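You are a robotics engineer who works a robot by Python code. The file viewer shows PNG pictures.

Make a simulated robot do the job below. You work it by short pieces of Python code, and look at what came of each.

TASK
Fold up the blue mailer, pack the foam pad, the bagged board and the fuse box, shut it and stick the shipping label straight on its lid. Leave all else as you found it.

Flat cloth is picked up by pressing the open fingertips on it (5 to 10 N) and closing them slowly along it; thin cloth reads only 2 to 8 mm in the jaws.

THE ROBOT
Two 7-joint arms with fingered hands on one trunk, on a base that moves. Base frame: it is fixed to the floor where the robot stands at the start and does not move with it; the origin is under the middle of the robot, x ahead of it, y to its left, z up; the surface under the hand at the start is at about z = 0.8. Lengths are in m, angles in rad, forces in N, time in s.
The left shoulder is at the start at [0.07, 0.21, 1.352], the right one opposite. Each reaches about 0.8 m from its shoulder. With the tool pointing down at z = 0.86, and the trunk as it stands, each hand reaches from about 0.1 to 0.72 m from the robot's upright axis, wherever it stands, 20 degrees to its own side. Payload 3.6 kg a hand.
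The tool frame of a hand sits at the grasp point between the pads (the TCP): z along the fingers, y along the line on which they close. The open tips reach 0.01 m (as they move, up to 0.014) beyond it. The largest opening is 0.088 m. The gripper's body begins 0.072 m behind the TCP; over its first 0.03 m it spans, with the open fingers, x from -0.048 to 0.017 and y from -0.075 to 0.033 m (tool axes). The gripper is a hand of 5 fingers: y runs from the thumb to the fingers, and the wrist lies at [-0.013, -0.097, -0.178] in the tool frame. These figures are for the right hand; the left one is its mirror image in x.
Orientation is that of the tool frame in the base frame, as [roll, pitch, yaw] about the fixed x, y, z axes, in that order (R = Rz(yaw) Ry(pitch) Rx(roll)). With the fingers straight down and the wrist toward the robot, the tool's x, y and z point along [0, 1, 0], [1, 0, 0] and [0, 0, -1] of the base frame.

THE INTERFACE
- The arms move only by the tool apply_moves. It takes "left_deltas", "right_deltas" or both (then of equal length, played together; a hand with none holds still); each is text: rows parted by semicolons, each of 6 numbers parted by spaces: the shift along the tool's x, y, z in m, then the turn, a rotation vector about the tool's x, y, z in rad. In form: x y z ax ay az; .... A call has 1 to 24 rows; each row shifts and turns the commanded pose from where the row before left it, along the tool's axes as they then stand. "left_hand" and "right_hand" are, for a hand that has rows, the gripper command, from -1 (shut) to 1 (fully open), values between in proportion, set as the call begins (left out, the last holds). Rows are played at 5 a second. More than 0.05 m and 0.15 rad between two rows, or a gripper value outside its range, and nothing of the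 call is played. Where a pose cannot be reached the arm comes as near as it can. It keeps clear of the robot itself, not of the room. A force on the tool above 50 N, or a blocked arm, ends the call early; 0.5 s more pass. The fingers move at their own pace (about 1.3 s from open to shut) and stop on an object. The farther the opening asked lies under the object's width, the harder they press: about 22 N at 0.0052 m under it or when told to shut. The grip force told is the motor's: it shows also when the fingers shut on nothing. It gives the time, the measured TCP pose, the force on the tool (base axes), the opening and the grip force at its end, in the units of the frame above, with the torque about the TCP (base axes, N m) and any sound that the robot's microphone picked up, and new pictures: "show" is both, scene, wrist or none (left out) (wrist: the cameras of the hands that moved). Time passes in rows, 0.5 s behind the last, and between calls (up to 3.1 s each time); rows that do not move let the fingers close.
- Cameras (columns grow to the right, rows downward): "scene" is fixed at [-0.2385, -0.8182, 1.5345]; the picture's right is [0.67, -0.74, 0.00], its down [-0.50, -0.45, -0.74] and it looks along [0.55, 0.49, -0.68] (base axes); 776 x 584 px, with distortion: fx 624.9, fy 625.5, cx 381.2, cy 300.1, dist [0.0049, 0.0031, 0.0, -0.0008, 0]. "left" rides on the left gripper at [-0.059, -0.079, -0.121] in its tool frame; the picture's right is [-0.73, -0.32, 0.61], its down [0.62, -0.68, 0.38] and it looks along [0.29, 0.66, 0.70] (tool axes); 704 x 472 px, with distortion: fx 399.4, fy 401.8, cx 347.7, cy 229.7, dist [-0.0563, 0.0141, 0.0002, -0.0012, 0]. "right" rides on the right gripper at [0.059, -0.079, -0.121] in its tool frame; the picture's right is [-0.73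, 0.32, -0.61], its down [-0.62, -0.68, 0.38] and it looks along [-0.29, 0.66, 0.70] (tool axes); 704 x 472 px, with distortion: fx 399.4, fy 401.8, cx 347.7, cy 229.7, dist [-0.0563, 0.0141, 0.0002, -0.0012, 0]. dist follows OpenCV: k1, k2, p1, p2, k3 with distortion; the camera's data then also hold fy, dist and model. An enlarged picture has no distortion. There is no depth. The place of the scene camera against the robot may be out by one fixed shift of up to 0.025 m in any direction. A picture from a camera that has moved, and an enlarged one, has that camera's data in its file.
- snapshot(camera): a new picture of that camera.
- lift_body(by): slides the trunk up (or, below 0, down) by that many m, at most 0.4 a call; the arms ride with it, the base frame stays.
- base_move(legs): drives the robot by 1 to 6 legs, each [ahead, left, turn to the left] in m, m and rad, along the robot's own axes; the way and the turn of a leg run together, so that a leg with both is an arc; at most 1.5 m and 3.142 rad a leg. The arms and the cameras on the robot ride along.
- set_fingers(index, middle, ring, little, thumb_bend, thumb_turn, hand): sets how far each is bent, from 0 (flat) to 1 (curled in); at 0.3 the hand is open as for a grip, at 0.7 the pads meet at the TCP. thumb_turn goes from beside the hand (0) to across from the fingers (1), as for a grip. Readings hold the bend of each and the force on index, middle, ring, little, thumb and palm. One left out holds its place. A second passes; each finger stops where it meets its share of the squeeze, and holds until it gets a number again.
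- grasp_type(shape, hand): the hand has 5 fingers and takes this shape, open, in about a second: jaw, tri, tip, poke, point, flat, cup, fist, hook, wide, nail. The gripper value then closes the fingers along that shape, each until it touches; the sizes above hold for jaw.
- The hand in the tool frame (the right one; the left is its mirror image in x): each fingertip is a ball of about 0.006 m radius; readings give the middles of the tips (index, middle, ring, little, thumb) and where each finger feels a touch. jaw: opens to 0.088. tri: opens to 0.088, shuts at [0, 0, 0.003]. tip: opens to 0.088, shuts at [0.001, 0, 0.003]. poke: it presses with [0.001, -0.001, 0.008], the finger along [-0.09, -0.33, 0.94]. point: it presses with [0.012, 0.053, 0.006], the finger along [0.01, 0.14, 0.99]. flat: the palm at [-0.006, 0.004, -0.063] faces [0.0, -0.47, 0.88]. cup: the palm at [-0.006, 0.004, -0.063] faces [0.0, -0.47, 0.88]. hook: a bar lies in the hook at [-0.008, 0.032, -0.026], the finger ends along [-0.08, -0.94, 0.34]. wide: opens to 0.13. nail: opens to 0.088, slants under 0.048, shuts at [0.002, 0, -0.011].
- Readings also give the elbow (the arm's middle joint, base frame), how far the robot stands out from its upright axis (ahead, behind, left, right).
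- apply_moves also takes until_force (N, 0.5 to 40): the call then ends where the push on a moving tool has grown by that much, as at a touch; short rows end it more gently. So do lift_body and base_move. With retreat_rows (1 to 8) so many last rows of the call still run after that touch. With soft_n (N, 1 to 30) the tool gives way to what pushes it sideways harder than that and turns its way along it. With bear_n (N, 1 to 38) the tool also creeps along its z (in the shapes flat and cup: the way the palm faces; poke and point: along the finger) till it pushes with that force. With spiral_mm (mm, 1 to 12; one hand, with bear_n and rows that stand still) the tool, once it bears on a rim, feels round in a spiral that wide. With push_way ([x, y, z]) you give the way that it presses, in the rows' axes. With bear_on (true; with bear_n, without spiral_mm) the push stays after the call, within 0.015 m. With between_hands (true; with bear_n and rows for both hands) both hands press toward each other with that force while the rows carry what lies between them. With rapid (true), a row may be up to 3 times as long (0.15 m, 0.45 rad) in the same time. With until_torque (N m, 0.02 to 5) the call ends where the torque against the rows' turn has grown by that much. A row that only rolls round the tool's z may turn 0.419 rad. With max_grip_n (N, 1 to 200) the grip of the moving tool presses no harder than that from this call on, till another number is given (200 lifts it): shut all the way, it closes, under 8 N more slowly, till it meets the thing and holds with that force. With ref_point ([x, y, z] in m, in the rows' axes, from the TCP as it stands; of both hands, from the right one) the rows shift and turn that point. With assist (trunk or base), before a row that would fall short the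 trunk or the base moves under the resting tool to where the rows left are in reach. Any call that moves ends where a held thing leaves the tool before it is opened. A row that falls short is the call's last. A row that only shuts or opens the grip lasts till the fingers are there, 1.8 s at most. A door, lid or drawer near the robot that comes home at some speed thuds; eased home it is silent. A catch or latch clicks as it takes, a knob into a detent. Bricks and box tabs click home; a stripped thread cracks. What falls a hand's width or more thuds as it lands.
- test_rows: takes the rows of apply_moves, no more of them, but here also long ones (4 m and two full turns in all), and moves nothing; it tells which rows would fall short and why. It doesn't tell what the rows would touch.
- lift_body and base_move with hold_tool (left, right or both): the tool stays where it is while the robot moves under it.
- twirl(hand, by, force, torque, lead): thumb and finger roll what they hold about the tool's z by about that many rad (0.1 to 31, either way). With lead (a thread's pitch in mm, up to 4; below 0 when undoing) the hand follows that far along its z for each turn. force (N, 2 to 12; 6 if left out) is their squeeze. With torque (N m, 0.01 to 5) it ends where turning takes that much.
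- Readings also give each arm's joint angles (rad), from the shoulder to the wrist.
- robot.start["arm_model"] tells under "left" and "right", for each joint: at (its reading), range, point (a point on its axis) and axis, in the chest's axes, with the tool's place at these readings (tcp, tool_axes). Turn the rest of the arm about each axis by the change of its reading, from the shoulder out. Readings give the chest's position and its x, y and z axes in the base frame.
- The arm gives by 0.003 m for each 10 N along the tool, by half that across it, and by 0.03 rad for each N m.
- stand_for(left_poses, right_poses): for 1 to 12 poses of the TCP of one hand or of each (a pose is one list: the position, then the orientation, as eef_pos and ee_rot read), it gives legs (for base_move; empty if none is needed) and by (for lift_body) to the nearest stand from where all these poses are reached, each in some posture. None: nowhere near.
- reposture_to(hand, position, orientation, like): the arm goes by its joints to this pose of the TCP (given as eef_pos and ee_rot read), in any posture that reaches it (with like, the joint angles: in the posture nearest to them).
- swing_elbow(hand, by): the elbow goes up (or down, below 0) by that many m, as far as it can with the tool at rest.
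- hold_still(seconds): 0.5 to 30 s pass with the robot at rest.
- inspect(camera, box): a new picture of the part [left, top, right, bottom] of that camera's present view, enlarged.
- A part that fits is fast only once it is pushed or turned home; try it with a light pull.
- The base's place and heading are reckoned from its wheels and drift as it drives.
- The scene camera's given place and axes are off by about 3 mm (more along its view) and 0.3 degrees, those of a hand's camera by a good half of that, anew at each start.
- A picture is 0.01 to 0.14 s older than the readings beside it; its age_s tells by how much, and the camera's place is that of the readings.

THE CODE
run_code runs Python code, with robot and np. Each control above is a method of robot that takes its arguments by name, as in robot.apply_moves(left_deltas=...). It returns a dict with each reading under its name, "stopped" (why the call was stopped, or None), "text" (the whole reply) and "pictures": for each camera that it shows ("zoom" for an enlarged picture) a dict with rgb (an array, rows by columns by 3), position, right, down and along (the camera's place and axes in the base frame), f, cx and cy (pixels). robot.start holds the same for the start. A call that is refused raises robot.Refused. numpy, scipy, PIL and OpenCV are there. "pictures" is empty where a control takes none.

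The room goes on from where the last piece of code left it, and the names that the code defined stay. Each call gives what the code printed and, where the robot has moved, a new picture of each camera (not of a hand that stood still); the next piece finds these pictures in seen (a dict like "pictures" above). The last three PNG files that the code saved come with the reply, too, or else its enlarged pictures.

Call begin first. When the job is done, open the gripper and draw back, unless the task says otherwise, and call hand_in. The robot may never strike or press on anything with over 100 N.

Request:
begin()

```text
The code runs in /workdir/runs/start0.
time_s: 0.0
left_eef_pos: [0.3494, -0.0209, 1.0983]
left_ee_rot: [-3.14, -0.002, 1.571]
left_wrist_force: [0.2, 0.3, 0.0]
left_wrist_torque: [0.02, -0.01, -0.03]
left_grip_width: 0.0875
left_gripper_force: 0.0
left_shape: jaw
left_bend: [0.3, 0.3, 0.3, 0.3, 0.3, 0.97]
left_finger forces: [0.1, 0.1, 0.0, 0.0, 0.0, 0.0]
left_fingertips: [[-0.0048, 0.0494, 0.0012], [0.0089, 0.0492, 0.0028], [0.0232, 0.0493, -0.0003], [0.0357, 0.0484, -0.0162], [0.0001, -0.0507, 0.0013]]
left_joint angles: [2.007, 0.01, -2.152, 2.328, 1.002, -1.319, 2.456]
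left_elbow: [0.3538, 0.1878, 1.4668]
right_eef_pos: [0.3505, -0.4491, 1.0907]
right_ee_rot: [-3.14, 0.0, 1.569]
right_wrist_force: [-0.1, -0.9, 0.3]
right_wrist_torque: [0.04, 0.03, -0.03]
right_grip_width: 0.0878
right_gripper_force: 0.1
right_shape: jaw
right_bend: [0.3, 0.3, 0.3, 0.3, 0.3, 0.97]
right_finger forces: [0.0, 0.1, 0.0, 0.0, 0.0, 0.1]
right_fingertips: [[0.0045, 0.0492, 0.0015], [-0.0086, 0.0495, 0.0024], [-0.0235, 0.0503, -0.0002], [-0.0357, 0.0479, -0.0157], [0.0, -0.0501, 0.001]]
right_joint angles: [0.005, 2.19, -0.866, 2.22, -0.19, -0.169, 2.145]
right_elbow: [0.0868, -0.4731, 1.5109]
trunk travel left (down, up): [-0.888, 0.052]
robot x, y, heading: [0.001, 0.0014, -0.003]
stands out: [0.432, 0.267, 0.274, 0.544]
chest position: [0.0022, -0.0019, 1.3531]
chest axes: [[1.0, 0.0, -0.0019], [0.0, 1.0, 0.0017], [0.0019, -0.0017, 1.0]]
at 0 s; pictures: scene, right, left
```

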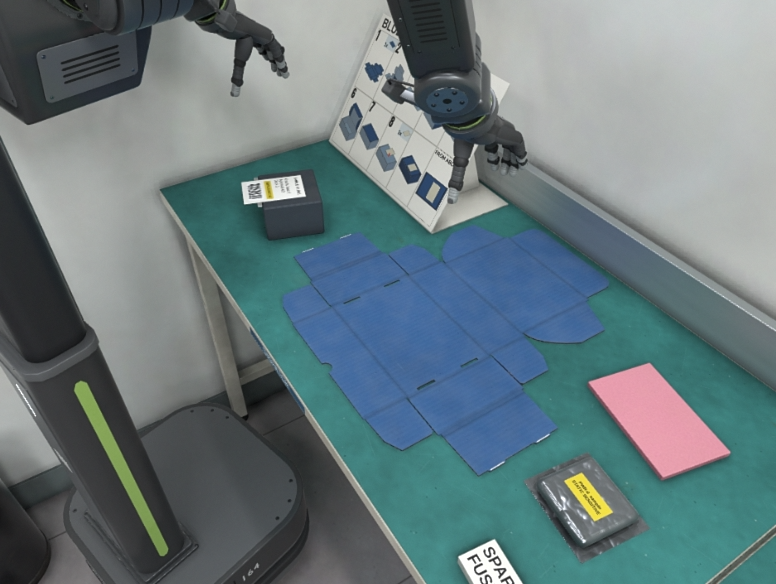

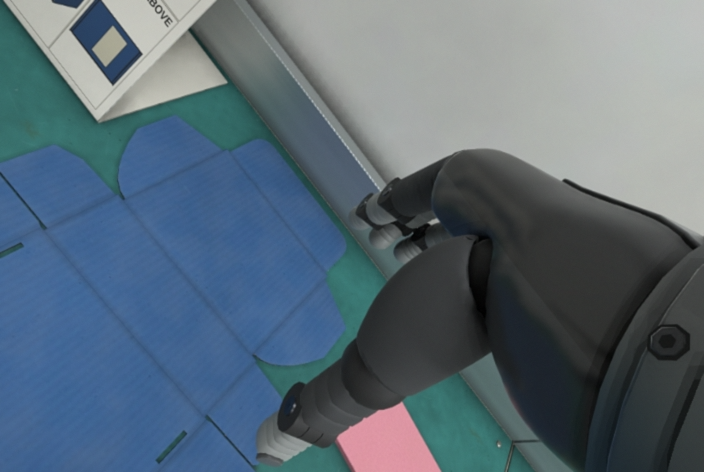

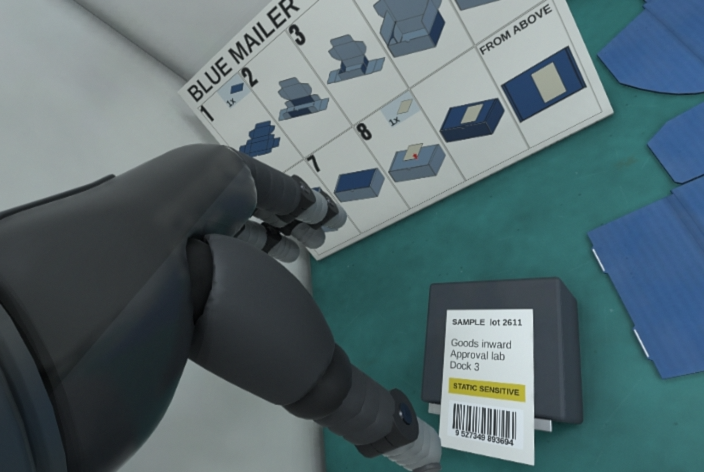

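```python
import json
print(robot.start.keys())
print(robot.start['arm_model'])
for k,p in robot.start['pictures'].items():
    print(k,{kk:(vv if kk!='rgb' else vv.shape) for kk,vv in p.items()})
r=robot.inspect(camera='left',box=[170,0,620,270])
r=robot.inspect(camera='scene',box=[320,0,520,240])
r=robot.inspect(camera='scene',box=[270,210,630,490])
print(r['text'])
```

```text
dict_keys(['stopped', 'text', 'time_s', 'left_eef_pos', 'left_ee_rot', 'left_wrist_force', 'left_wrist_torque', 'left_grip_width', 'left_gripper_force', 'left_shape', 'left_bend', 'left_finger forces', 'left_fingertips', 'left_joint angles', 'left_elbow', 'right_eef_pos', 'right_ee_rot', 'right_wrist_force', 'right_wrist_torque', 'right_grip_width', 'right_gripper_force', 'right_shape', 'right_bend', 'right_finger forces', 'right_fingertips', 'right_joint angles', 'right_elbow', 'trunk travel left (down, up)', 'robot x, y, heading', 'stands out', 'chest position', 'chest axes', 'pictures', 'arm_model'])
{'left': {'at': [2.00765, 0.01117, -2.15199, 2.32897, 1.00234, -1.32034, 2.45498], 'range': [[-1.15192, 2.96706], [-0.40143, 2.56563], [-2.56563, 2.56563], [0.03491, 2.51327], [-2.86234, 2.86234], [-1.41372, 1.41372], [-3.00197, 3.00197]], 'point': [[0.0674, 0.1447, 0.0], [0.0674, 0.2126, -0.0001], [0.1508, 0.2137, 0.039], [0.3522, 0.1919, 0.1159], [0.3345, 0.1181, 0.0546], [0.246, -0.0039, -0.074], [0.2792, -0.0039, -0.1178]], 'axis': [[0.0, -1.0, 0.0017], [-0.4248, 0.0016, 0.9053], [-0.9052, -0.012, -0.4247], [0.3495, 0.5476, -0.7602], [0.4469, 0.6157, 0.649], [-0.5059, 0.7722, -0.3843], [-0.604, 0.001, 0.797]], 'slides': [False, False, False, False, False, False, False], 'tcp': [0.3434, -0.0167, -0.2515], 'tool_axes': [[-0.0009, 1.0, -0.0019], [1.0, 0.0009, 0.0027], [0.0027, -0.0019, -1.0]]},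 'right': {'at': [0.00541, 2.19091, -0.86533, 2.22023, -0.18972, -0.16842, 2.14414], 'range': [[-1.15192, 2.96706], [-0.40143, 2.56563], [-2.56563, 2.56563], [0.03491, 2.51327], [-2.86234, 2.86234], [-1.41372, 1.41372], [-3.00197, 3.00197]], 'point': [[0.0674, -0.14, 0.0005], [0.0674, -0.208, 0.0006], [0.0671, -0.2828, 0.0542], [0.0852, -0.4702, 0.1614], [0.1452, -0.484, 0.0857], [0.2487, -0.4566, -0.0809], [0.2819, -0.4567, -0.1247]], 'axis': [[0.0, -1.0, 0.0017], [-1.0, 0.0, -0.0073], [-0.0042, -0.8129, 0.5825], [0.7575, 0.3777, 0.5326], [0.5225, 0.1384, -0.8413], [0.6701, 0.5435, 0.5056], [0.6035, -0.0024, -0.7973]], 'slides': [False, False, False, False, False, False, False], 'tcp': [0.346, -0.4445, -0.2585], 'tool_axes': [[0.0004, 1.0, -0.0027], [1.0, -0.0004, 0.0022], [0.0022, -0.0027, -1.0]]}}
scene {'position': array([-0.2385, -0.8182,  1.5345]), 'right': array([ 0.6685, -0.7437,  0.    ]), 'down': array([-0.5039, -0.453 , -0.7355]), 'along': array([ 0.547 ,  0.4917, -0.6776]), 'f': 624.9, 'cx': 381.2, 'cy': 300.1, 'fy': 625.5, 'dist': array([ 0.0049,  0.0031,  0.    , -0.0008,  0.    ]), 'model': 'radial', 'age_s': 0.049, 'rgb': (584, 776, 3)}
right {'position': array([ 0.2715, -0.3882,  1.21  ]), 'right': array([ 0.3235, -0.7265,  0.6062]), 'down': array([-0.6831, -0.6226, -0.3816]), 'along': array([ 0.6547, -0.2907, -0.6977]), 'f': 399.4, 'cx': 347.7, 'cy': 229.7, 'fy': 401.8, 'dist': array([-0.0563,  0.0141,  0.0002, -0.0012,  0.    ]), 'model': 'radial', 'age_s': 0.04, 'rgb': (472, 704, 3)}
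left {'position': array([ 0.2682, -0.0801,  1.2211]), 'right': array([-0.3234, -0.725 , -0.6082]), 'down': array([-0.6831,  0.6236, -0.3801]), 'along': array([ 0.6548,  0.2926, -0.6969]), 'f': 399.4, 'cx': 347.7, 'cy': 229.7, 'fy': 401.8, 'dist': array([-0.0563,  0.0141,  0.0002, -0.0012,  0.    ]), 'model': 'radial', 'age_s': 0.027, 'rgb': (472, 704, 3)}
2.09 times; it has an f, cx and cy of its own
at 0 s; pictures: 002_zoom.png, 003_zoom.png, 004_zoom.png
```

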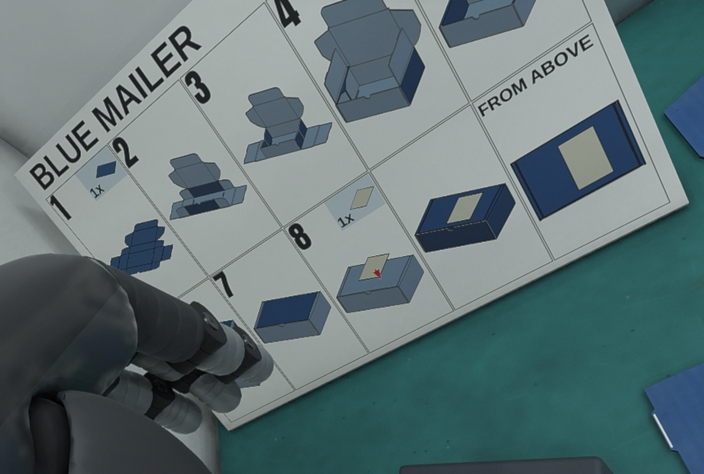

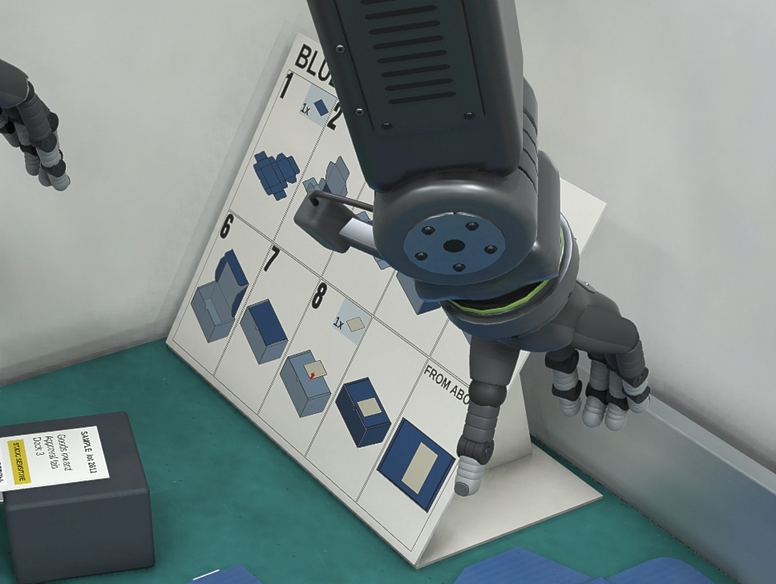

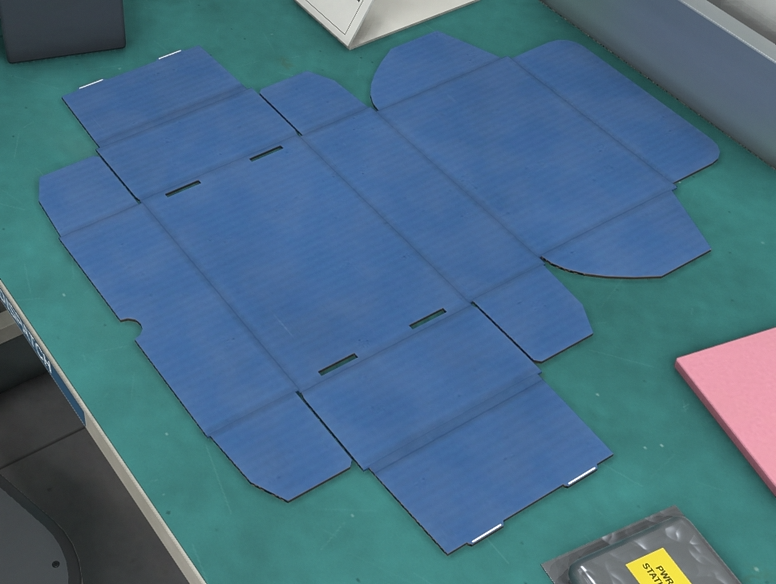

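```python
import cv2
from scipy.spatial.transform import Rotation as Rot
from PIL import Image
np.set_printoptions(precision=4,suppress=True,linewidth=160)
def Kd(p):
    K=np.array([[p['f'],0,p['cx']],[0,p.get('fy',p['f']),p['cy']],[0,0,1.]])
    d=np.array(p.get('dist',np.zeros(5)),float)
    return K,d
def camR(p):
    return np.array([p['right'],p['down'],p['along']],float)
def proj(p,P):
    P=np.atleast_2d(np.array(P,float))
    K,d=Kd(p)
    Pc=(P-np.array(p['position']))@camR(p).T
    x=Pc[:,0]/Pc[:,2];y=Pc[:,1]/Pc[:,2]
    r2=x*x+y*y
    rad=1+d[0]*r2+d[1]*r2*r2+d[4]*r2**3
    xd=x*rad+2*d[2]*x*y+d[3]*(r2+2*x*x)
    yd=y*rad+d[2]*(r2+2*y*y)+2*d[3]*x*y
    uv=np.stack([K[0,0]*xd+K[0,2],K[1,1]*yd+K[1,2]],1)
    uv[Pc[:,2]<=0.005]=-1e4
    return uv
def ray(p,uv):
    K,d=Kd(p)
    n=cv2.undistortPoints(np.array(uv,float).reshape(-1,1,2),K,d).reshape(-1,2)
    v=np.c_[n,np.ones(len(n))]@camR(p)
    return v/np.linalg.norm(v,axis=1,keepdims=True)
def onz(p,uv,z):
    v=ray(p,uv);o=np.array(p['position'])
    t=(z-o[2])/v[:,2]
    return o+v*t[:,None]
def tri(obs):
    A=np.zeros((3,3));b=np.zeros(3)
    for p,uv in obs:
        v=ray(p,[uv])[0];o=np.array(p['position'])
        M=np.eye(3)-np.outer(v,v);A+=M;b+=M@o
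    X=np.linalg.solve(A,b)
    res=[np.linalg.norm(np.cross(X-np.array(p['position']),ray(p,[uv])[0])) for p,uv in obs]
    return X,np.array(res)
def topview(p,z,xr,yr,s=1500,grid=0.05,name=None):
    # picture: up = +x, left = +y
    W=int((yr[1]-yr[0])*s);H=int((xr[1]-xr[0])*s)
    jj,ii=np.meshgrid(np.arange(W),np.arange(H))
    X=xr[1]-ii/s;Y=yr[1]-jj/s
    uv=proj(p,np.stack([X.ravel(),Y.ravel(),np.full(X.size,z)],1)).astype(np.float32)
    im=cv2.remap(np.ascontiguousarray(p['rgb']),uv[:,0].reshape(H,W),uv[:,1].reshape(H,W),cv2.INTER_CUBIC)
    if grid:
        for x in np.arange(np.ceil(xr[0]/grid)*grid,xr[1],grid):
            i=int(round((xr[1]-x)*s));cv2.line(im,(0,i),(12,i),(255,255,0),1);cv2.putText(im,'%.2f'%x,(14,i+4),0,0.4,(255,255,0),1)
            for y in np.arange(np.ceil(yr[0]/grid)*grid,yr[1],grid):
                j=int(round((yr[1]-y)*s));cv2.circle(im,(j,i),1,(255,255,0),-1)
        for y in np.arange(np.ceil(yr[0]/grid)*grid,yr[1],grid):
            j=int(round((yr[1]-y)*s));cv2.line(im,(j,0),(j,12),(255,255,0),1);cv2.putText(im,'%.2f'%y,(j-16,24),0,0.4,(255,255,0),1)
    if name: Image.fromarray(im).save(name)
    return im
P0=robot.start['pictures']
topview(P0['scene'],0.8,(0.1,0.85),(-0.85,0.35),s=1100,name='top.png')
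topview(P0['right'],0.8,(0.1,0.85),(-0.85,0.35),s=1100,name='topr.png')
topview(P0['left'],0.8,(0.1,0.85),(-0.85,0.35),s=1100,name='topl.png')
```

```text
at 0 s; pictures: top.png, topr.png, topl.png
```

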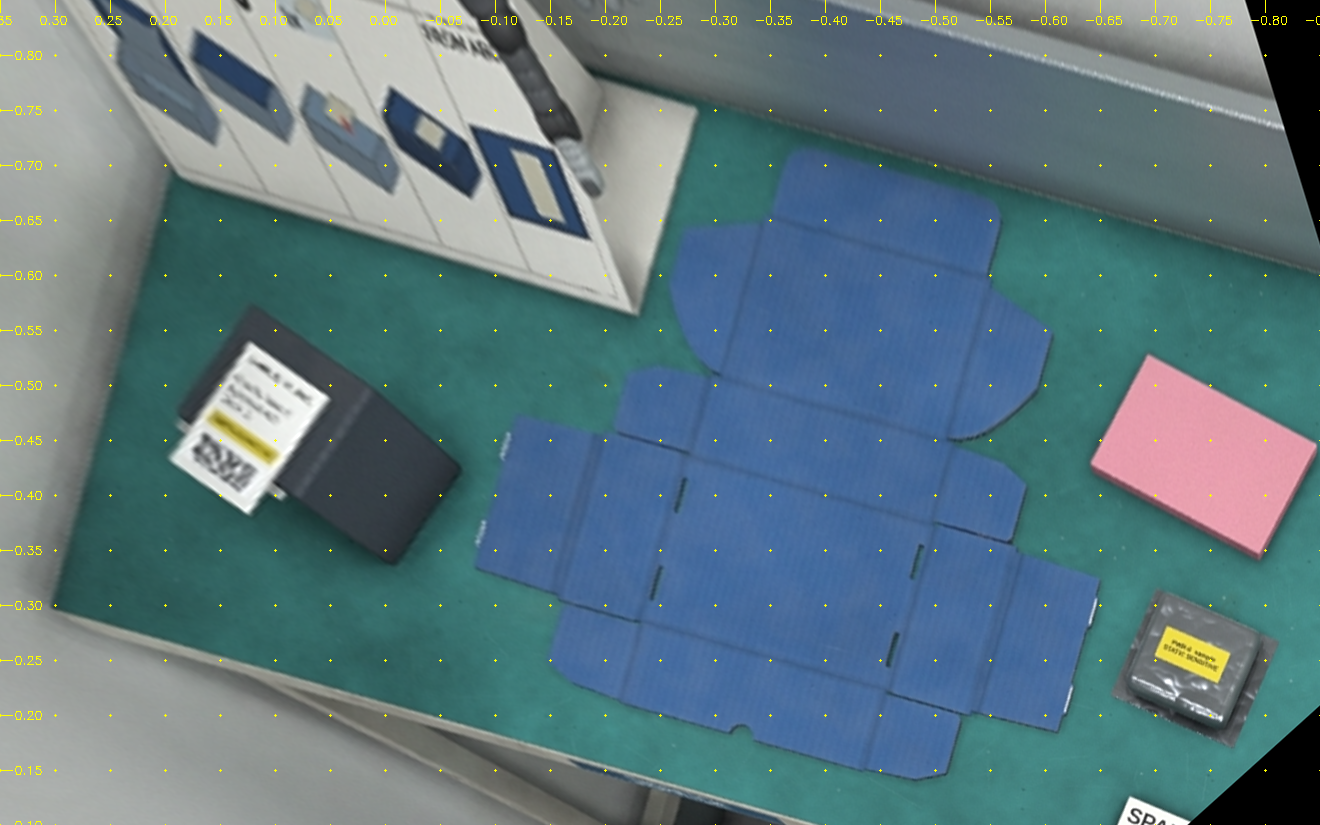

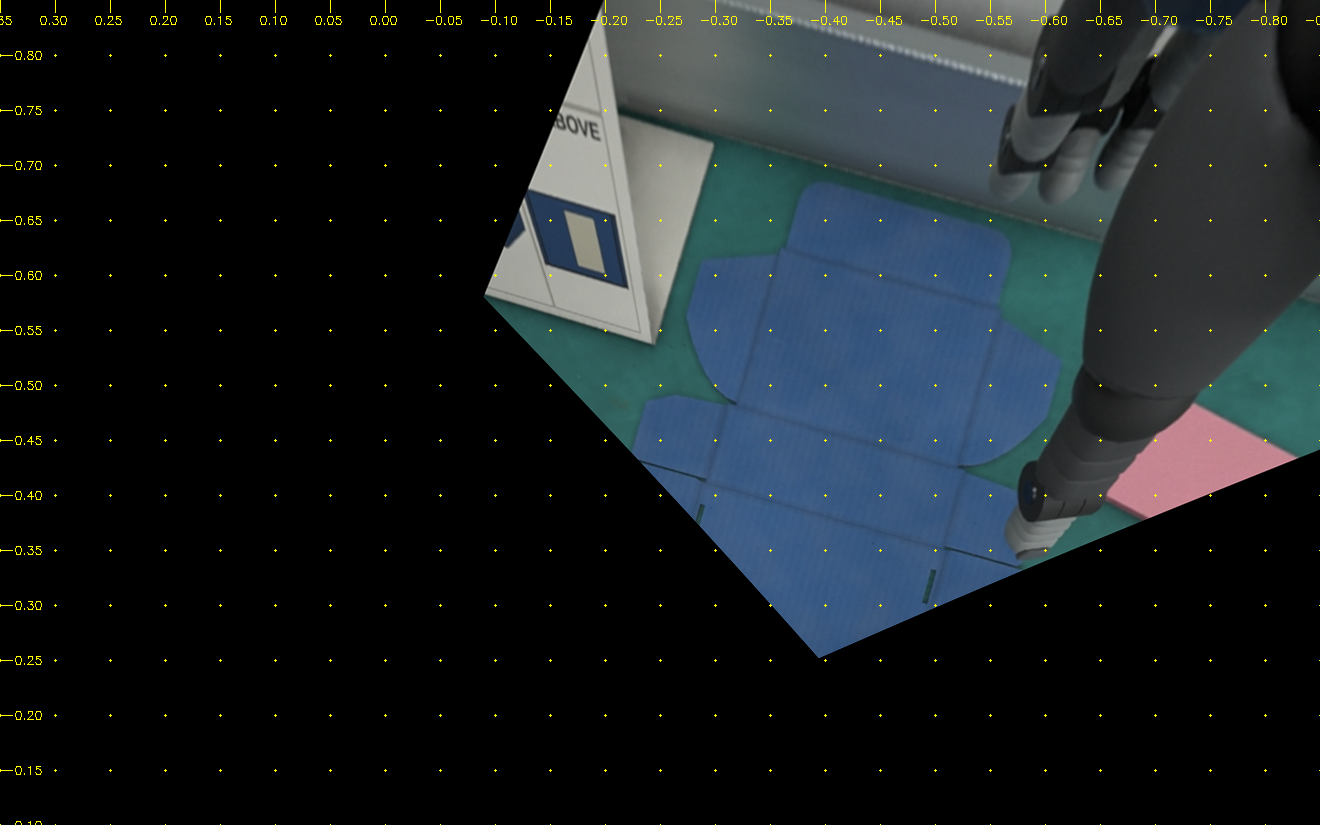

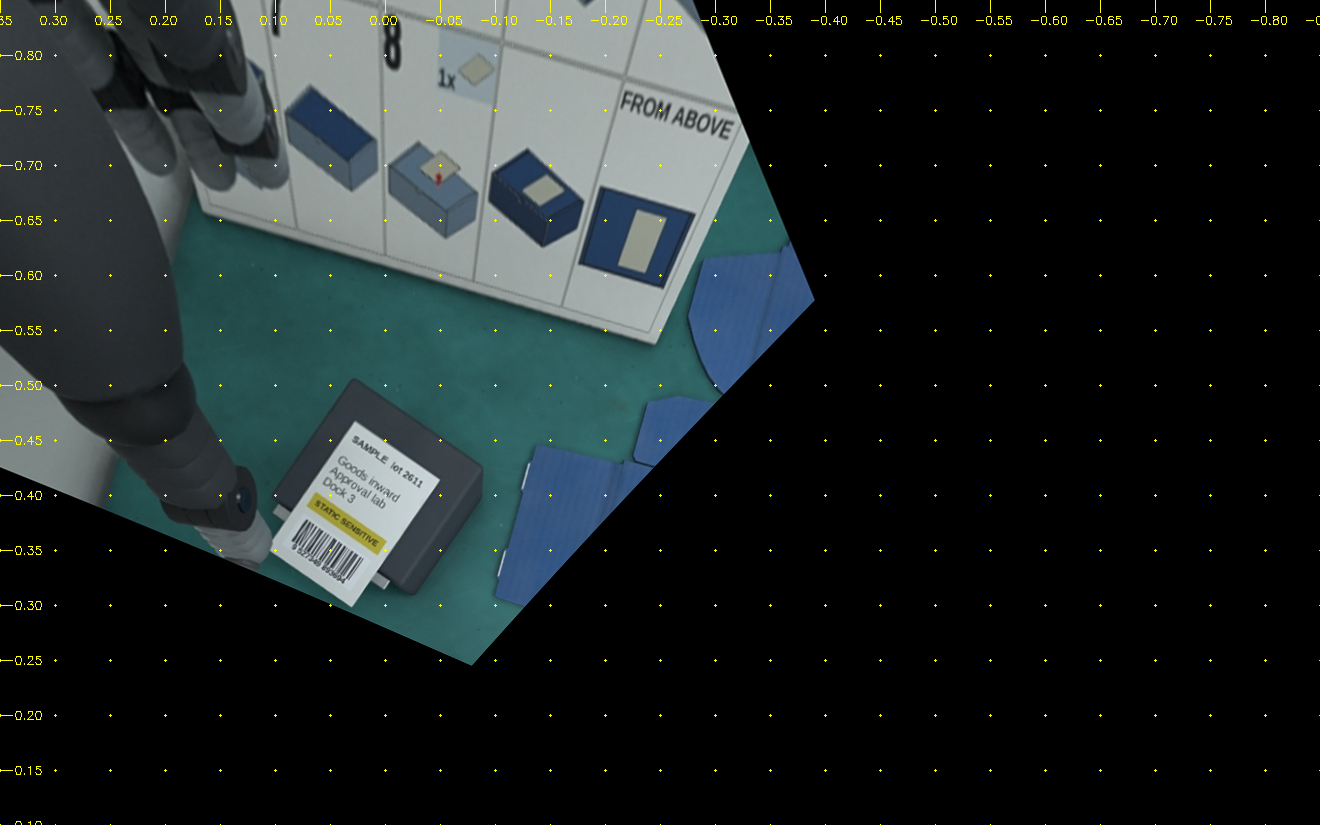

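```python
S={'last':robot.start}
def eul2R(e): return Rot.from_euler('xyz',e).as_matrix()
def R2eul(R): return Rot.from_matrix(R).as_euler('xyz')
def Rx(a): return Rot.from_rotvec([np.radians(a),0,0]).as_matrix()
def Ry(a): return Rot.from_rotvec([0,np.radians(a),0]).as_matrix()
def Rz(a): return Rot.from_rotvec([0,0,np.radians(a)]).as_matrix()
RD=np.array([[0,1,0],[1,0,0],[0,0,-1.]])
def meas(h,r=None):
    r=r or S['last']
    return np.array(r[h+'_eef_pos'],float),eul2R(r[h+'_ee_rot'])
CMD={h:meas(h) for h in('left','right')}
def upd(r):
    if 'left_eef_pos' in r: S['last']=r
    return r
def sync(h=None):
    for k in ([h] if h else ['left','right']): CMD[k]=meas(k)
def interp(a,b,t):
    rv=Rot.from_matrix(a[1].T@b[1]).as_rotvec()
    return a[0]+(b[0]-a[0])*t, a[1]@Rot.from_rotvec(rv*t).as_matrix()
def nsteps(a,b,step,astep):
    return max(1,int(np.ceil(max(np.linalg.norm(b[0]-a[0])/step,Rot.from_matrix(a[1].T@b[1]).magnitude()/astep)-1e-9)))
def torows(start,poses):
    rows=[];p,R=start
    for q,Q in poses:
        d=R.T@(q-p);rv=Rot.from_matrix(R.T@Q).as_rotvec()
        rows.append(' '.join('%.6f'%v for v in np.r_[d,rv]));p,R=q,Q
    return '; '.join(rows)
def brief(r,hs=('left','right')):
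    for h in hs:
        p,R=meas(h,r)
        e=p-CMD[h][0];ea=np.degrees(Rot.from_matrix(CMD[h][1].T@R).magnitude())
        print(h[0].upper(),'p',p,'err',np.round(e*1000,1),'%.1fdeg'%ea,'F',r[h+'_wrist_force'],'w',r[h+'_grip_width'],'ff',r[h+'_finger forces'])
def extra(r):
    keys=('time_s','left_','right_','trunk travel','robot x','stands out','chest ','at ')
    t=[l for l in r['text'].split('\n') if l.strip() and not l.startswith(keys)]
    if t: print('  >>',' | '.join(t))
def play(L=None,R=None,quiet=False,**kw):
    # L,R: lists of poses, one per row (equal length if both)
    n=len(L if L is not None else R);r=None
    for i in range(0,n,24):
        a={}
        if L is not None:a['left_deltas']=torows(CMD['left'],L[i:i+24])
        if R is not None:a['right_deltas']=torows(CMD['right'],R[i:i+24])
        r=upd(robot.apply_moves(**a,**kw))
        if L is not None:CMD['left']=L[i:i+24][-1]
        if R is not None:CMD['right']=R[i:i+24][-1]
        hs=[h for h,x in(('left',L),('right',R)) if x is not None]
        extra(r)
        if r['stopped']:
            print('STOPPED',r['stopped']);brief(r,hs)
            for h in hs: sync(h)
            return r
    if not quiet: brief(r,hs)
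    return r
def norm(h,ws):
    if ws is None: return None
    if isinstance(ws,tuple): ws=[ws]
    out=[];Rp=CMD[h][1]
    for p,R in ws:
        if R is not None: Rp=R
        out.append((np.array(p,float),Rp))
    return out
def go(L=None,R=None,step=0.03,astep=0.12,hold=0,**kw):
    L=norm('left',L);R=norm('right',R)
    n=len(L if L is not None else R)
    a={'l':CMD['left'],'r':CMD['right']};PL=[];PR=[]
    for i in range(n):
        m=max([nsteps(a[k],w[i],step,astep) for k,w in(('l',L),('r',R)) if w is not None])
        for j in range(1,m+1):
            if L is not None:PL.append(interp(a['l'],L[i],j/m))
            if R is not None:PR.append(interp(a['r'],R[i],j/m))
        if L is not None:a['l']=L[i]
        if R is not None:a['r']=R[i]
    for j in range(hold):
        if L is not None:PL.append(PL[-1])
        if R is not None:PR.append(PR[-1])
    return play(PL if L is not None else None,PR if R is not None else None,**kw)
def snap(c):
    r=robot.snapshot(camera=c);return r['pictures'][c]
def zoom(c,box):
    r=robot.inspect(camera=c,box=list(box));return r['pictures']['zoom']
print(onz(P0['scene'],[[10,540],[40,560],[245,415],[300,500]],0.0), onz(P0['scene'],[[10,540]],0.3))
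r=go(L=([0.40,0.02,1.14],Rz(-25)@Ry(-15)@RD))
print(r['text'])
```

```text
[[-0.3036  0.3958  0.    ]
 [-0.2775  0.2888  0.    ]
 [ 0.3449  0.2591  0.    ]
 [ 0.2649 -0.0723  0.    ]] [[-0.2909  0.1585  0.3   ]]
  >> left joints allow a turn about the tool's z of: [6.283, -1.047] | the left forearm leant on something, up to 27 N | stops so far: 1 | stopped in row 4 (left hand): the arm was blocked (forearm on something outside); the commanded pose is now the measured one
STOPPED stopped in row 4 (left hand): the arm was blocked (forearm on something outside); the commanded pose is now the measured one
L p [ 0.3621 -0.0088  1.1116] err [-37.9 -28.8 -28.4] 20.4deg F [0.3, 0.0, -0.5] w 0.0875 ff [0.0, 0.0, 0.0, 0.0, 0.1, 0.0]
time_s: 1.2
left_eef_pos: [0.3621, -0.0088, 1.1116]
left_ee_rot: [3.066, 0.011, 1.44]
left_wrist_force: [0.3, 0.0, -0.5]
left_wrist_torque: [0.0, -0.02, 0.0]
left_grip_width: 0.0875
left_gripper_force: 0.1
left_shape: jaw
left_bend: [0.3, 0.3, 0.3, 0.3, 0.3, 0.97]
left_finger forces: [0.0, 0.0, 0.0, 0.0, 0.1, 0.0]
left_fingertips: [[-0.0048, 0.0494, 0.0012], [0.0089, 0.0492, 0.0028], [0.0232, 0.0493, -0.0003], [0.0357, 0.0484, -0.0162], [0.0001, -0.0507, 0.0013]]
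left_joint angles: [2.053, 0.093, -2.21, 2.4, 0.831, -1.278, 2.396]
left_elbow: [0.3494, 0.2147, 1.4829]
right_eef_pos: [0.3502, -0.4487, 1.0907]
right_ee_rot: [-3.139, -0.002, 1.569]
right_wrist_force: [0.7, -0.7, -0.1]
right_wrist_torque: [0.01, 0.0, -0.02]
right_grip_width: 0.0878
right_gripper_force: 0.0
right_shape: jaw
right_bend: [0.3, 0.3, 0.3, 0.3, 0.3, 0.97]
right_finger forces: [0.0, 0.0, 0.1, 0.1, 0.0, 0.1]
right_fingertips: [[0.0045, 0.0492, 0.0015], [-0.0086, 0.0495, 0.0024], [-0.0235, 0.0503, -0.0002], [-0.0357, 0.0479, -0.0157], [0.0, -0.0501, 0.001]]
right_joint angles: [0.002, 2.192, -0.862, 2.222, -0.187, -0.169, 2.145]
right_elbow: [0.0875, -0.4736, 1.5127]
left joints allow a turn about the tool's z of: [6.283, -1.047]
the left forearm leant on something, up to 27 N
trunk travel left (down, up): [-0.888, 0.052]
robot x, y, heading: [0.001, 0.0014, -0.003]
stands out: [0.426, 0.267, 0.291, 0.545]
chest position: [0.0021, -0.002, 1.3523]
chest axes: [[1.0, 0.0001, -0.0015], [-0.0001, 1.0, 0.0022], [0.0015, -0.0022, 1.0]]
stops so far: 1
stopped in row 4 (left hand): the arm was blocked (forearm on something outside); the commanded pose is now the measured one
at 1 s; pictures: scene, left
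```

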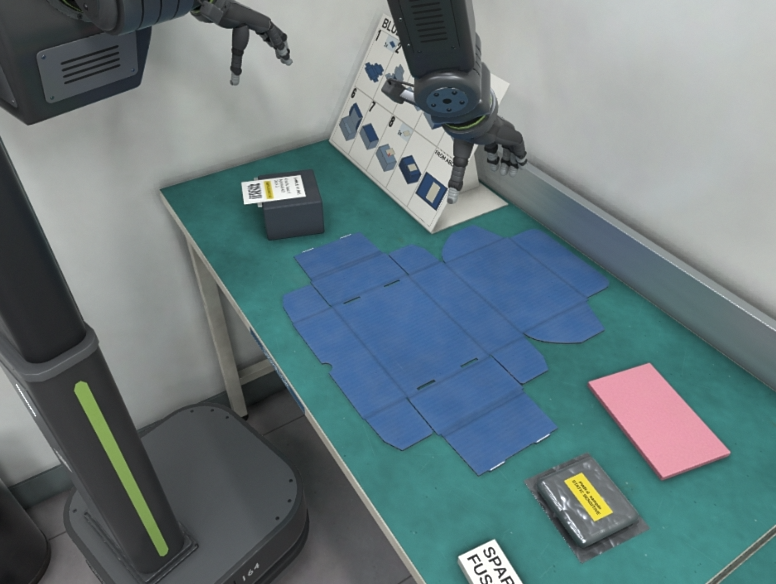

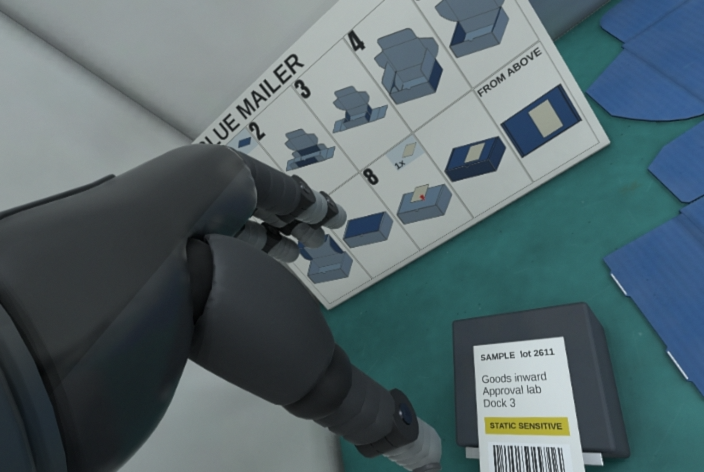

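```python
z1=zoom('left',[270,10,470,180])
z2=zoom('left',[410,0,610,190])
r=go(L=([0.3494,-0.0209,1.0983],RD),step=0.01,astep=0.05)
print(r['left_elbow'],r['stands out'])
```

```text
>> left joints allow a turn about the tool's z of: [4.887, -1.047] | stops so far: 1
L p [ 0.3473 -0.0201  1.0983] err [-2.1  0.8  0. ] 0.4deg F [-1.0, -0.5, 0.7] w 0.0875 ff [0.1, 0.0, 0.0, 0.0, 0.0, 0.1]
[0.3595, 0.1936, 1.4645] [0.434, 0.267, 0.274, 0.544]
at 3 s; pictures: scene, left, 007_zoom.png, 008_zoom.png
```

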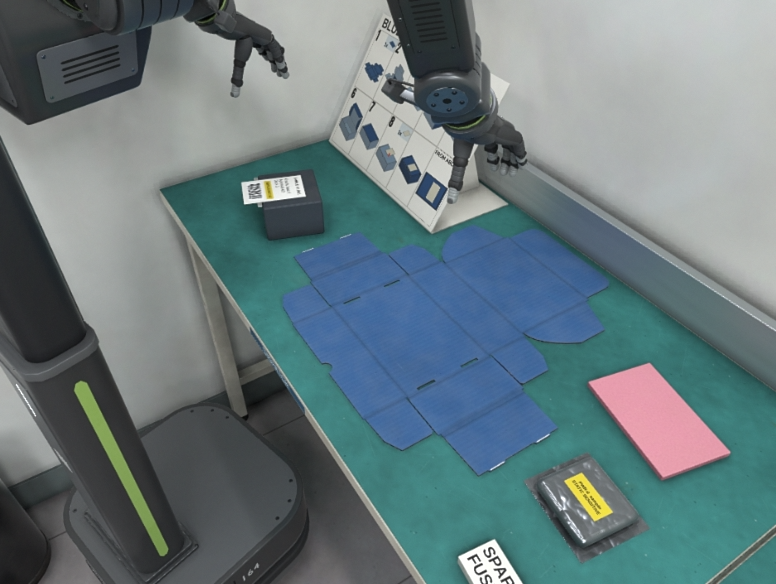

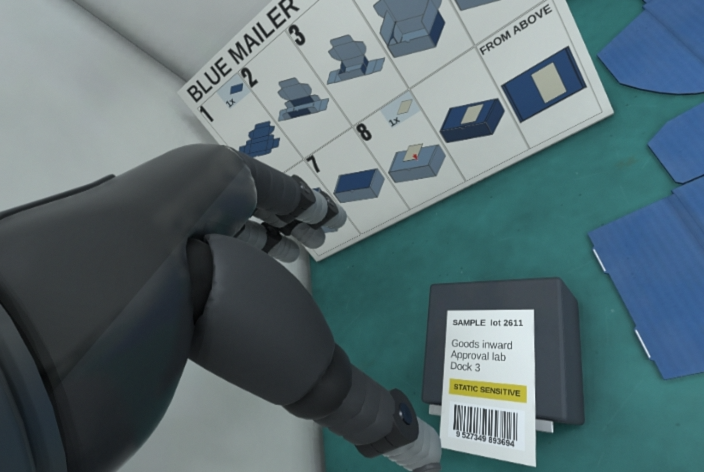

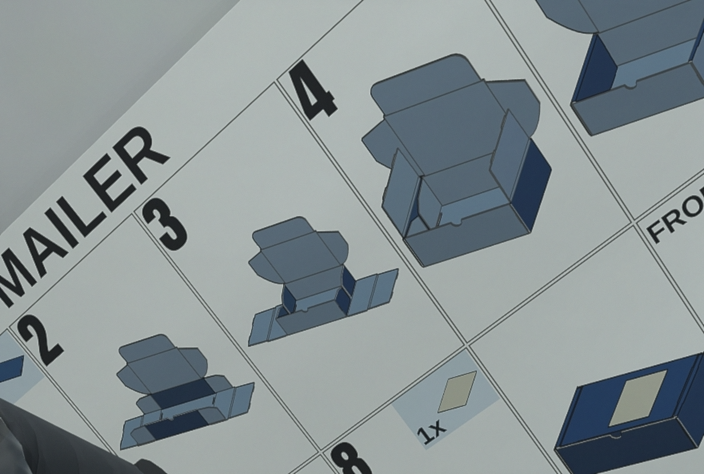

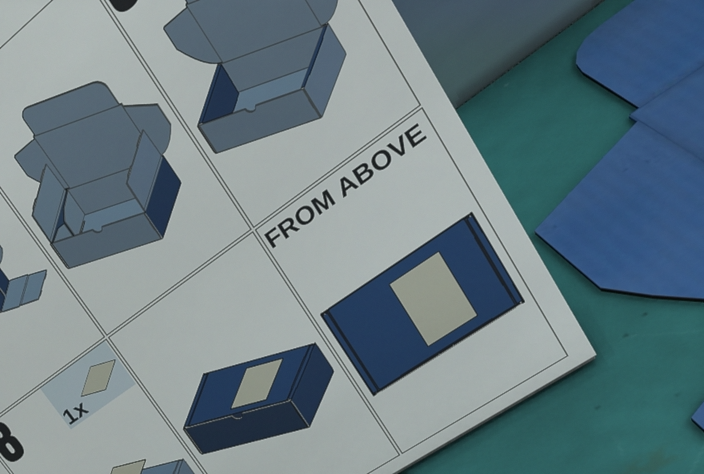

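```python
src=np.float32([[321,315],[472,213],[524,302],[374,395]])
Hh=cv2.getPerspectiveTransform(src,np.float32([[100,100],[100+464,100],[100+464,100+310],[100,410]]))
Image.fromarray(cv2.warpPerspective(z2['rgb'],Hh,(664,510))).save('fa.png')
print(cv2.perspectiveTransform(np.float32([[[390,284],[440,252],[477,316],[428,346]]]),Hh)-100)
zs=zoom('scene',[270,210,630,490])
topview(zs,0.803,(0.12,0.74),(-0.68,-0.05),s=1800,name='top.png',grid=0.05);
```

```text
[[[198.9332  39.501 ]
  [349.0539  42.9982]
  [345.4433 269.4468]
  [196.6108 267.4921]]]
at 3 s; pictures: fa.png, top.png
```

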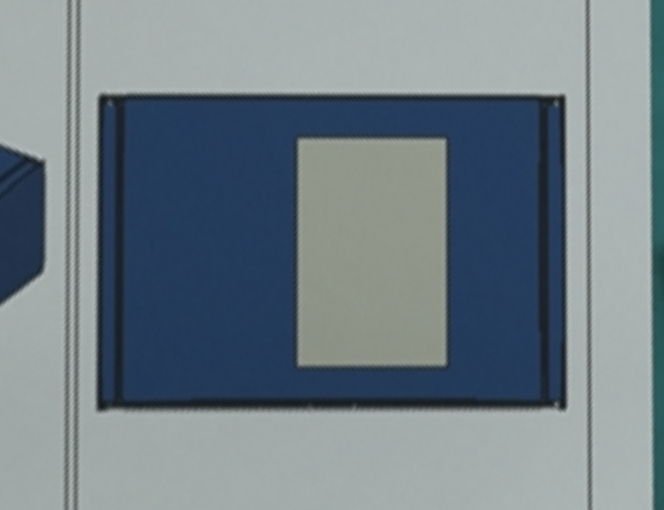

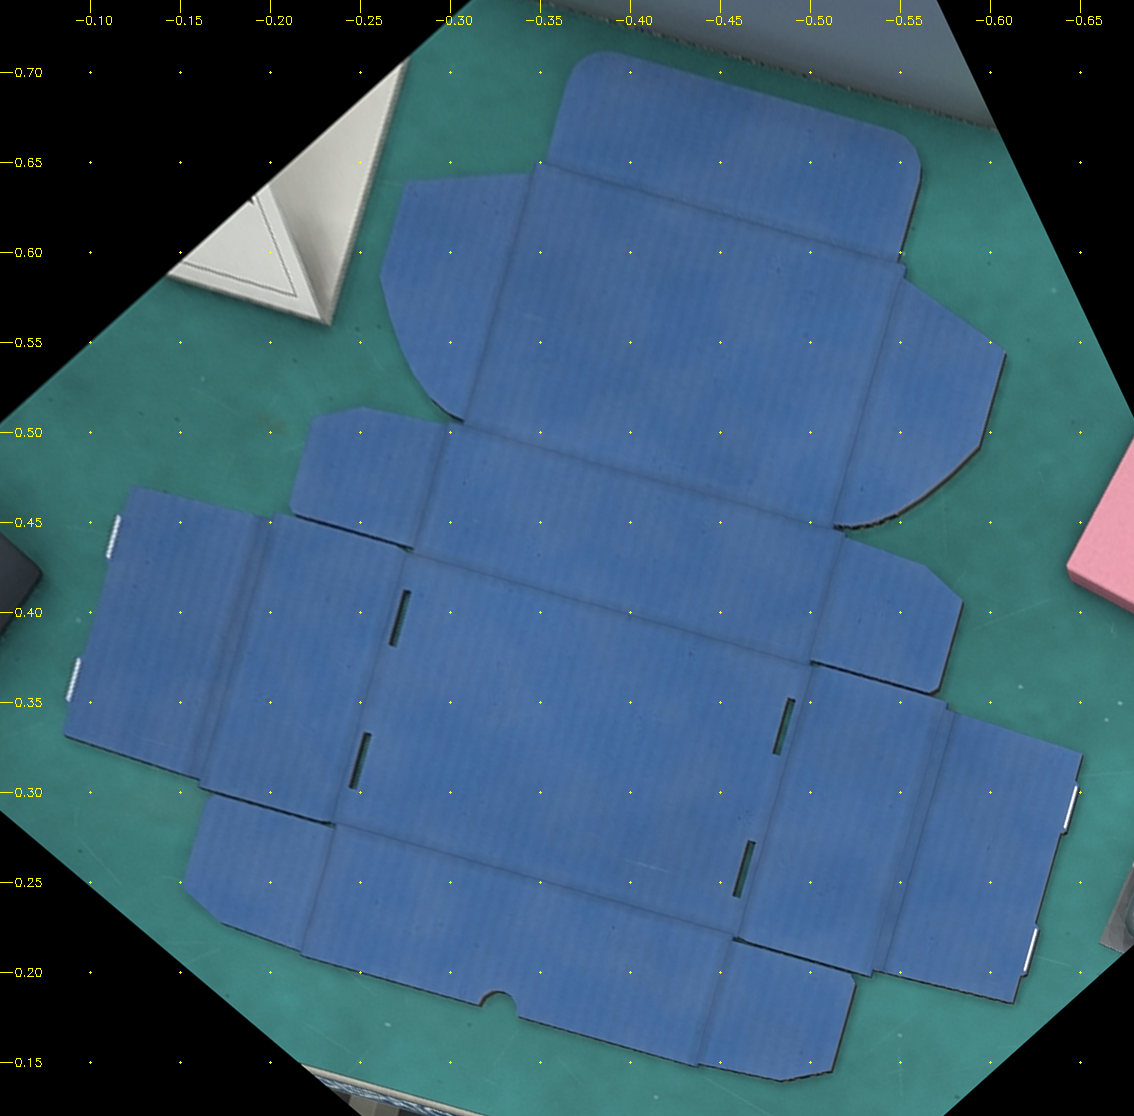

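```python
r=upd(robot.swing_elbow(hand='right',by=-0.22));extra(r);print(r['right_elbow'],r['right_joint angles'],r['stands out'])
r=upd(robot.base_move(legs=[[0,-0.10,0]]));extra(r);print(r['robot x, y, heading'])
```

```text
>> right hand out of reach, approached as far as the arm can: row 1 | stops so far: 1
[-0.0175, -0.5029, 1.3755] [1.276, 1.962, -1.669, 2.218, 1.138, -0.604, 0.468] [0.433, 0.267, 0.274, 0.566]
  >> stops so far: 1
[0.0017, -0.1017, 0.003]
at 8 s; pictures: scene, right, left
```

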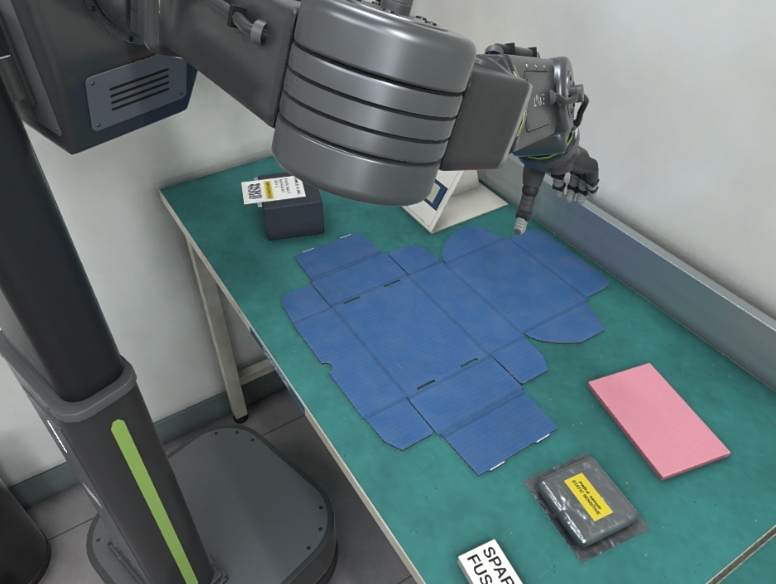

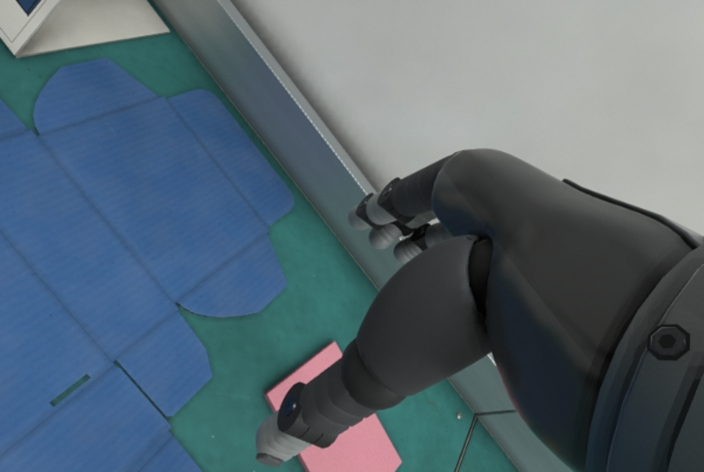

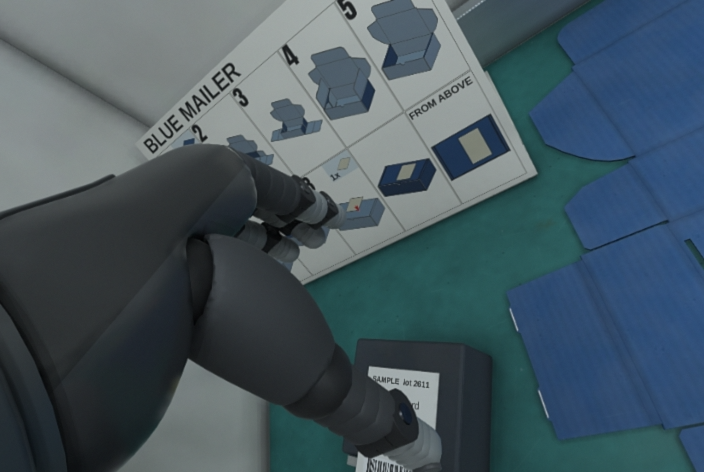

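```python
AM=robot.start['arm_model']
def fk(h,q,r=None):
    r=r or S['last'];m=AM[h]
    R=np.eye(3);t=np.zeros(3);pts=[];axs=[]
    for i in range(7):
        a=np.array(m['axis'][i]);a=a/np.linalg.norm(a);p=np.array(m['point'][i])
        pts.append(R@p+t);axs.append(R@a)
        Q=Rot.from_rotvec(a*(q[i]-m['at'][i])).as_matrix()
        t=R@(p-Q@p)+t;R=R@Q
    C=np.array(r['chest axes']).T;c=np.array(r['chest position'])
    return C@(R@np.array(m['tcp'])+t)+c, C@R@np.array(m['tool_axes']).T, np.array(pts)@C.T+c, np.array(axs)@C.T
sync()
for h in('left','right'):
    p,R,pts,_=fk(h,S['last'][h+'_joint angles']);print(h,p,meas(h)[0],np.degrees(Rot.from_matrix(R.T@meas(h)[1]).magnitude()),pts[3],S['last'][h+'_elbow'])
def arms():
    r=S['last']
    for h in('left','right'): print(h,'q',r[h+'_joint angles'],'elbow',r[h+'_elbow'])
    print('chest',r['chest position'],'base',r['robot x, y, heading'])
r=go(R=([0.42,-0.45,0.98],RD));arms()
```

```text
left [ 0.3458 -0.1142  1.0977] [ 0.3498 -0.1179  1.0987] 0.16642156572707484 [0.3557 0.0943 1.4651] [0.3532, 0.0927, 1.4663]
right [ 0.3484 -0.544   1.0921] [ 0.35   -0.5452  1.0907] 0.14588714990562018 [-0.0165 -0.6033  1.3768] [-0.0167, -0.6058, 1.3771]
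  >> right joints allow a turn about the tool's z of: [0.873, -0.349] | stops so far: 1
R p [ 0.4199 -0.4517  0.9827] err [-0.1 -1.7  2.7] 0.2deg F [0.2, -0.1, 0.0] w 0.0878 ff [0.0, 0.0, 0.0, 0.1, 0.1, 0.0]
left q [1.998, 0.016, -2.157, 2.334, 0.984, -1.325, 2.457] elbow [0.3554, 0.0887, 1.4655]
right q [1.222, 1.449, -1.897, 2.091, 0.415, -0.667, 1.278] elbow [0.1296, -0.6112, 1.3208]
chest [0.0033, -0.1037, 1.3532] base [0.0017, -0.1017, 0.003]
at 10 s; pictures: scene, right
```

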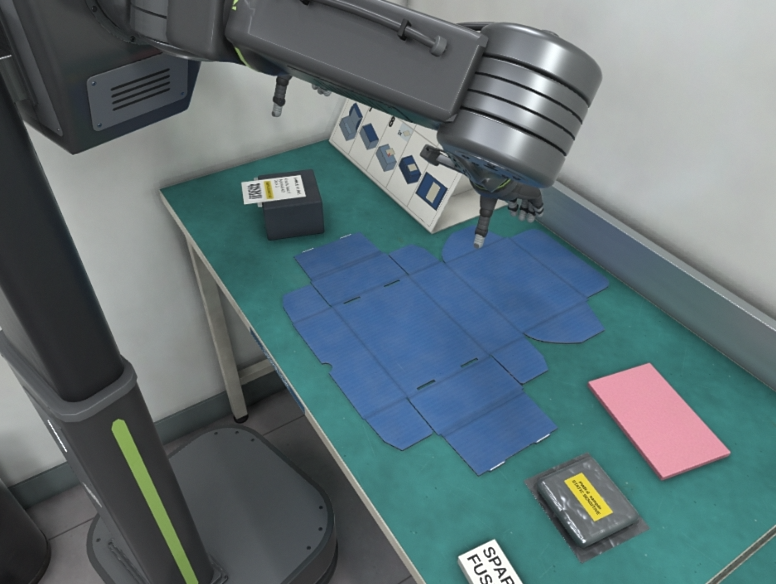

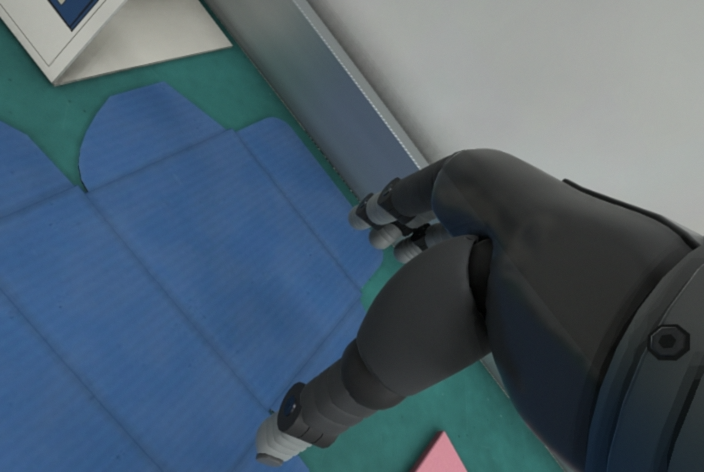

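```python
r=upd(robot.swing_elbow(hand='right',by=-0.14));extra(r);arms()
r=upd(robot.base_move(legs=[[-0.115,-0.162,0],[0,0,-0.2735]]));extra(r);sync();arms();brief(r)
```

```text
>> stops so far: 1
left q [1.997, 0.016, -2.159, 2.332, 0.984, -1.323, 2.457] elbow [0.3554, 0.0887, 1.4655]
right q [-0.297, 1.007, -0.042, 2.087, 0.599, -0.97, 0.557] elbow [0.0508, -0.5689, 1.1873]
chest [0.0028, -0.1033, 1.3536] base [0.0017, -0.1017, 0.003]
  >> stops so far: 1
left q [1.998, 0.017, -2.161, 2.332, 0.984, -1.323, 2.457] elbow [0.2778, -0.1714, 1.4676]
right q [-0.293, 1.005, -0.045, 2.087, 0.593, -0.972, 0.56] elbow [-0.1913, -0.7256, 1.1876]
chest [-0.112, -0.262, 1.3522] base [-0.1088, -0.2637, -0.278]
L p [ 0.2166 -0.3725  1.0973] err [0. 0. 0.] 0.0deg F [-0.5, -0.2, 0.3] w 0.0877 ff [0.1, 0.1, 0.1, 0.1, 0.1, 0.0]
R p [ 0.196  -0.711   0.9811] err [0. 0. 0.] 0.0deg F [0.3, -0.5, 0.1] w 0.0878 ff [0.1, 0.1, 0.0, 0.1, 0.0, 0.0]
at 15 s; pictures: scene, right, left
```

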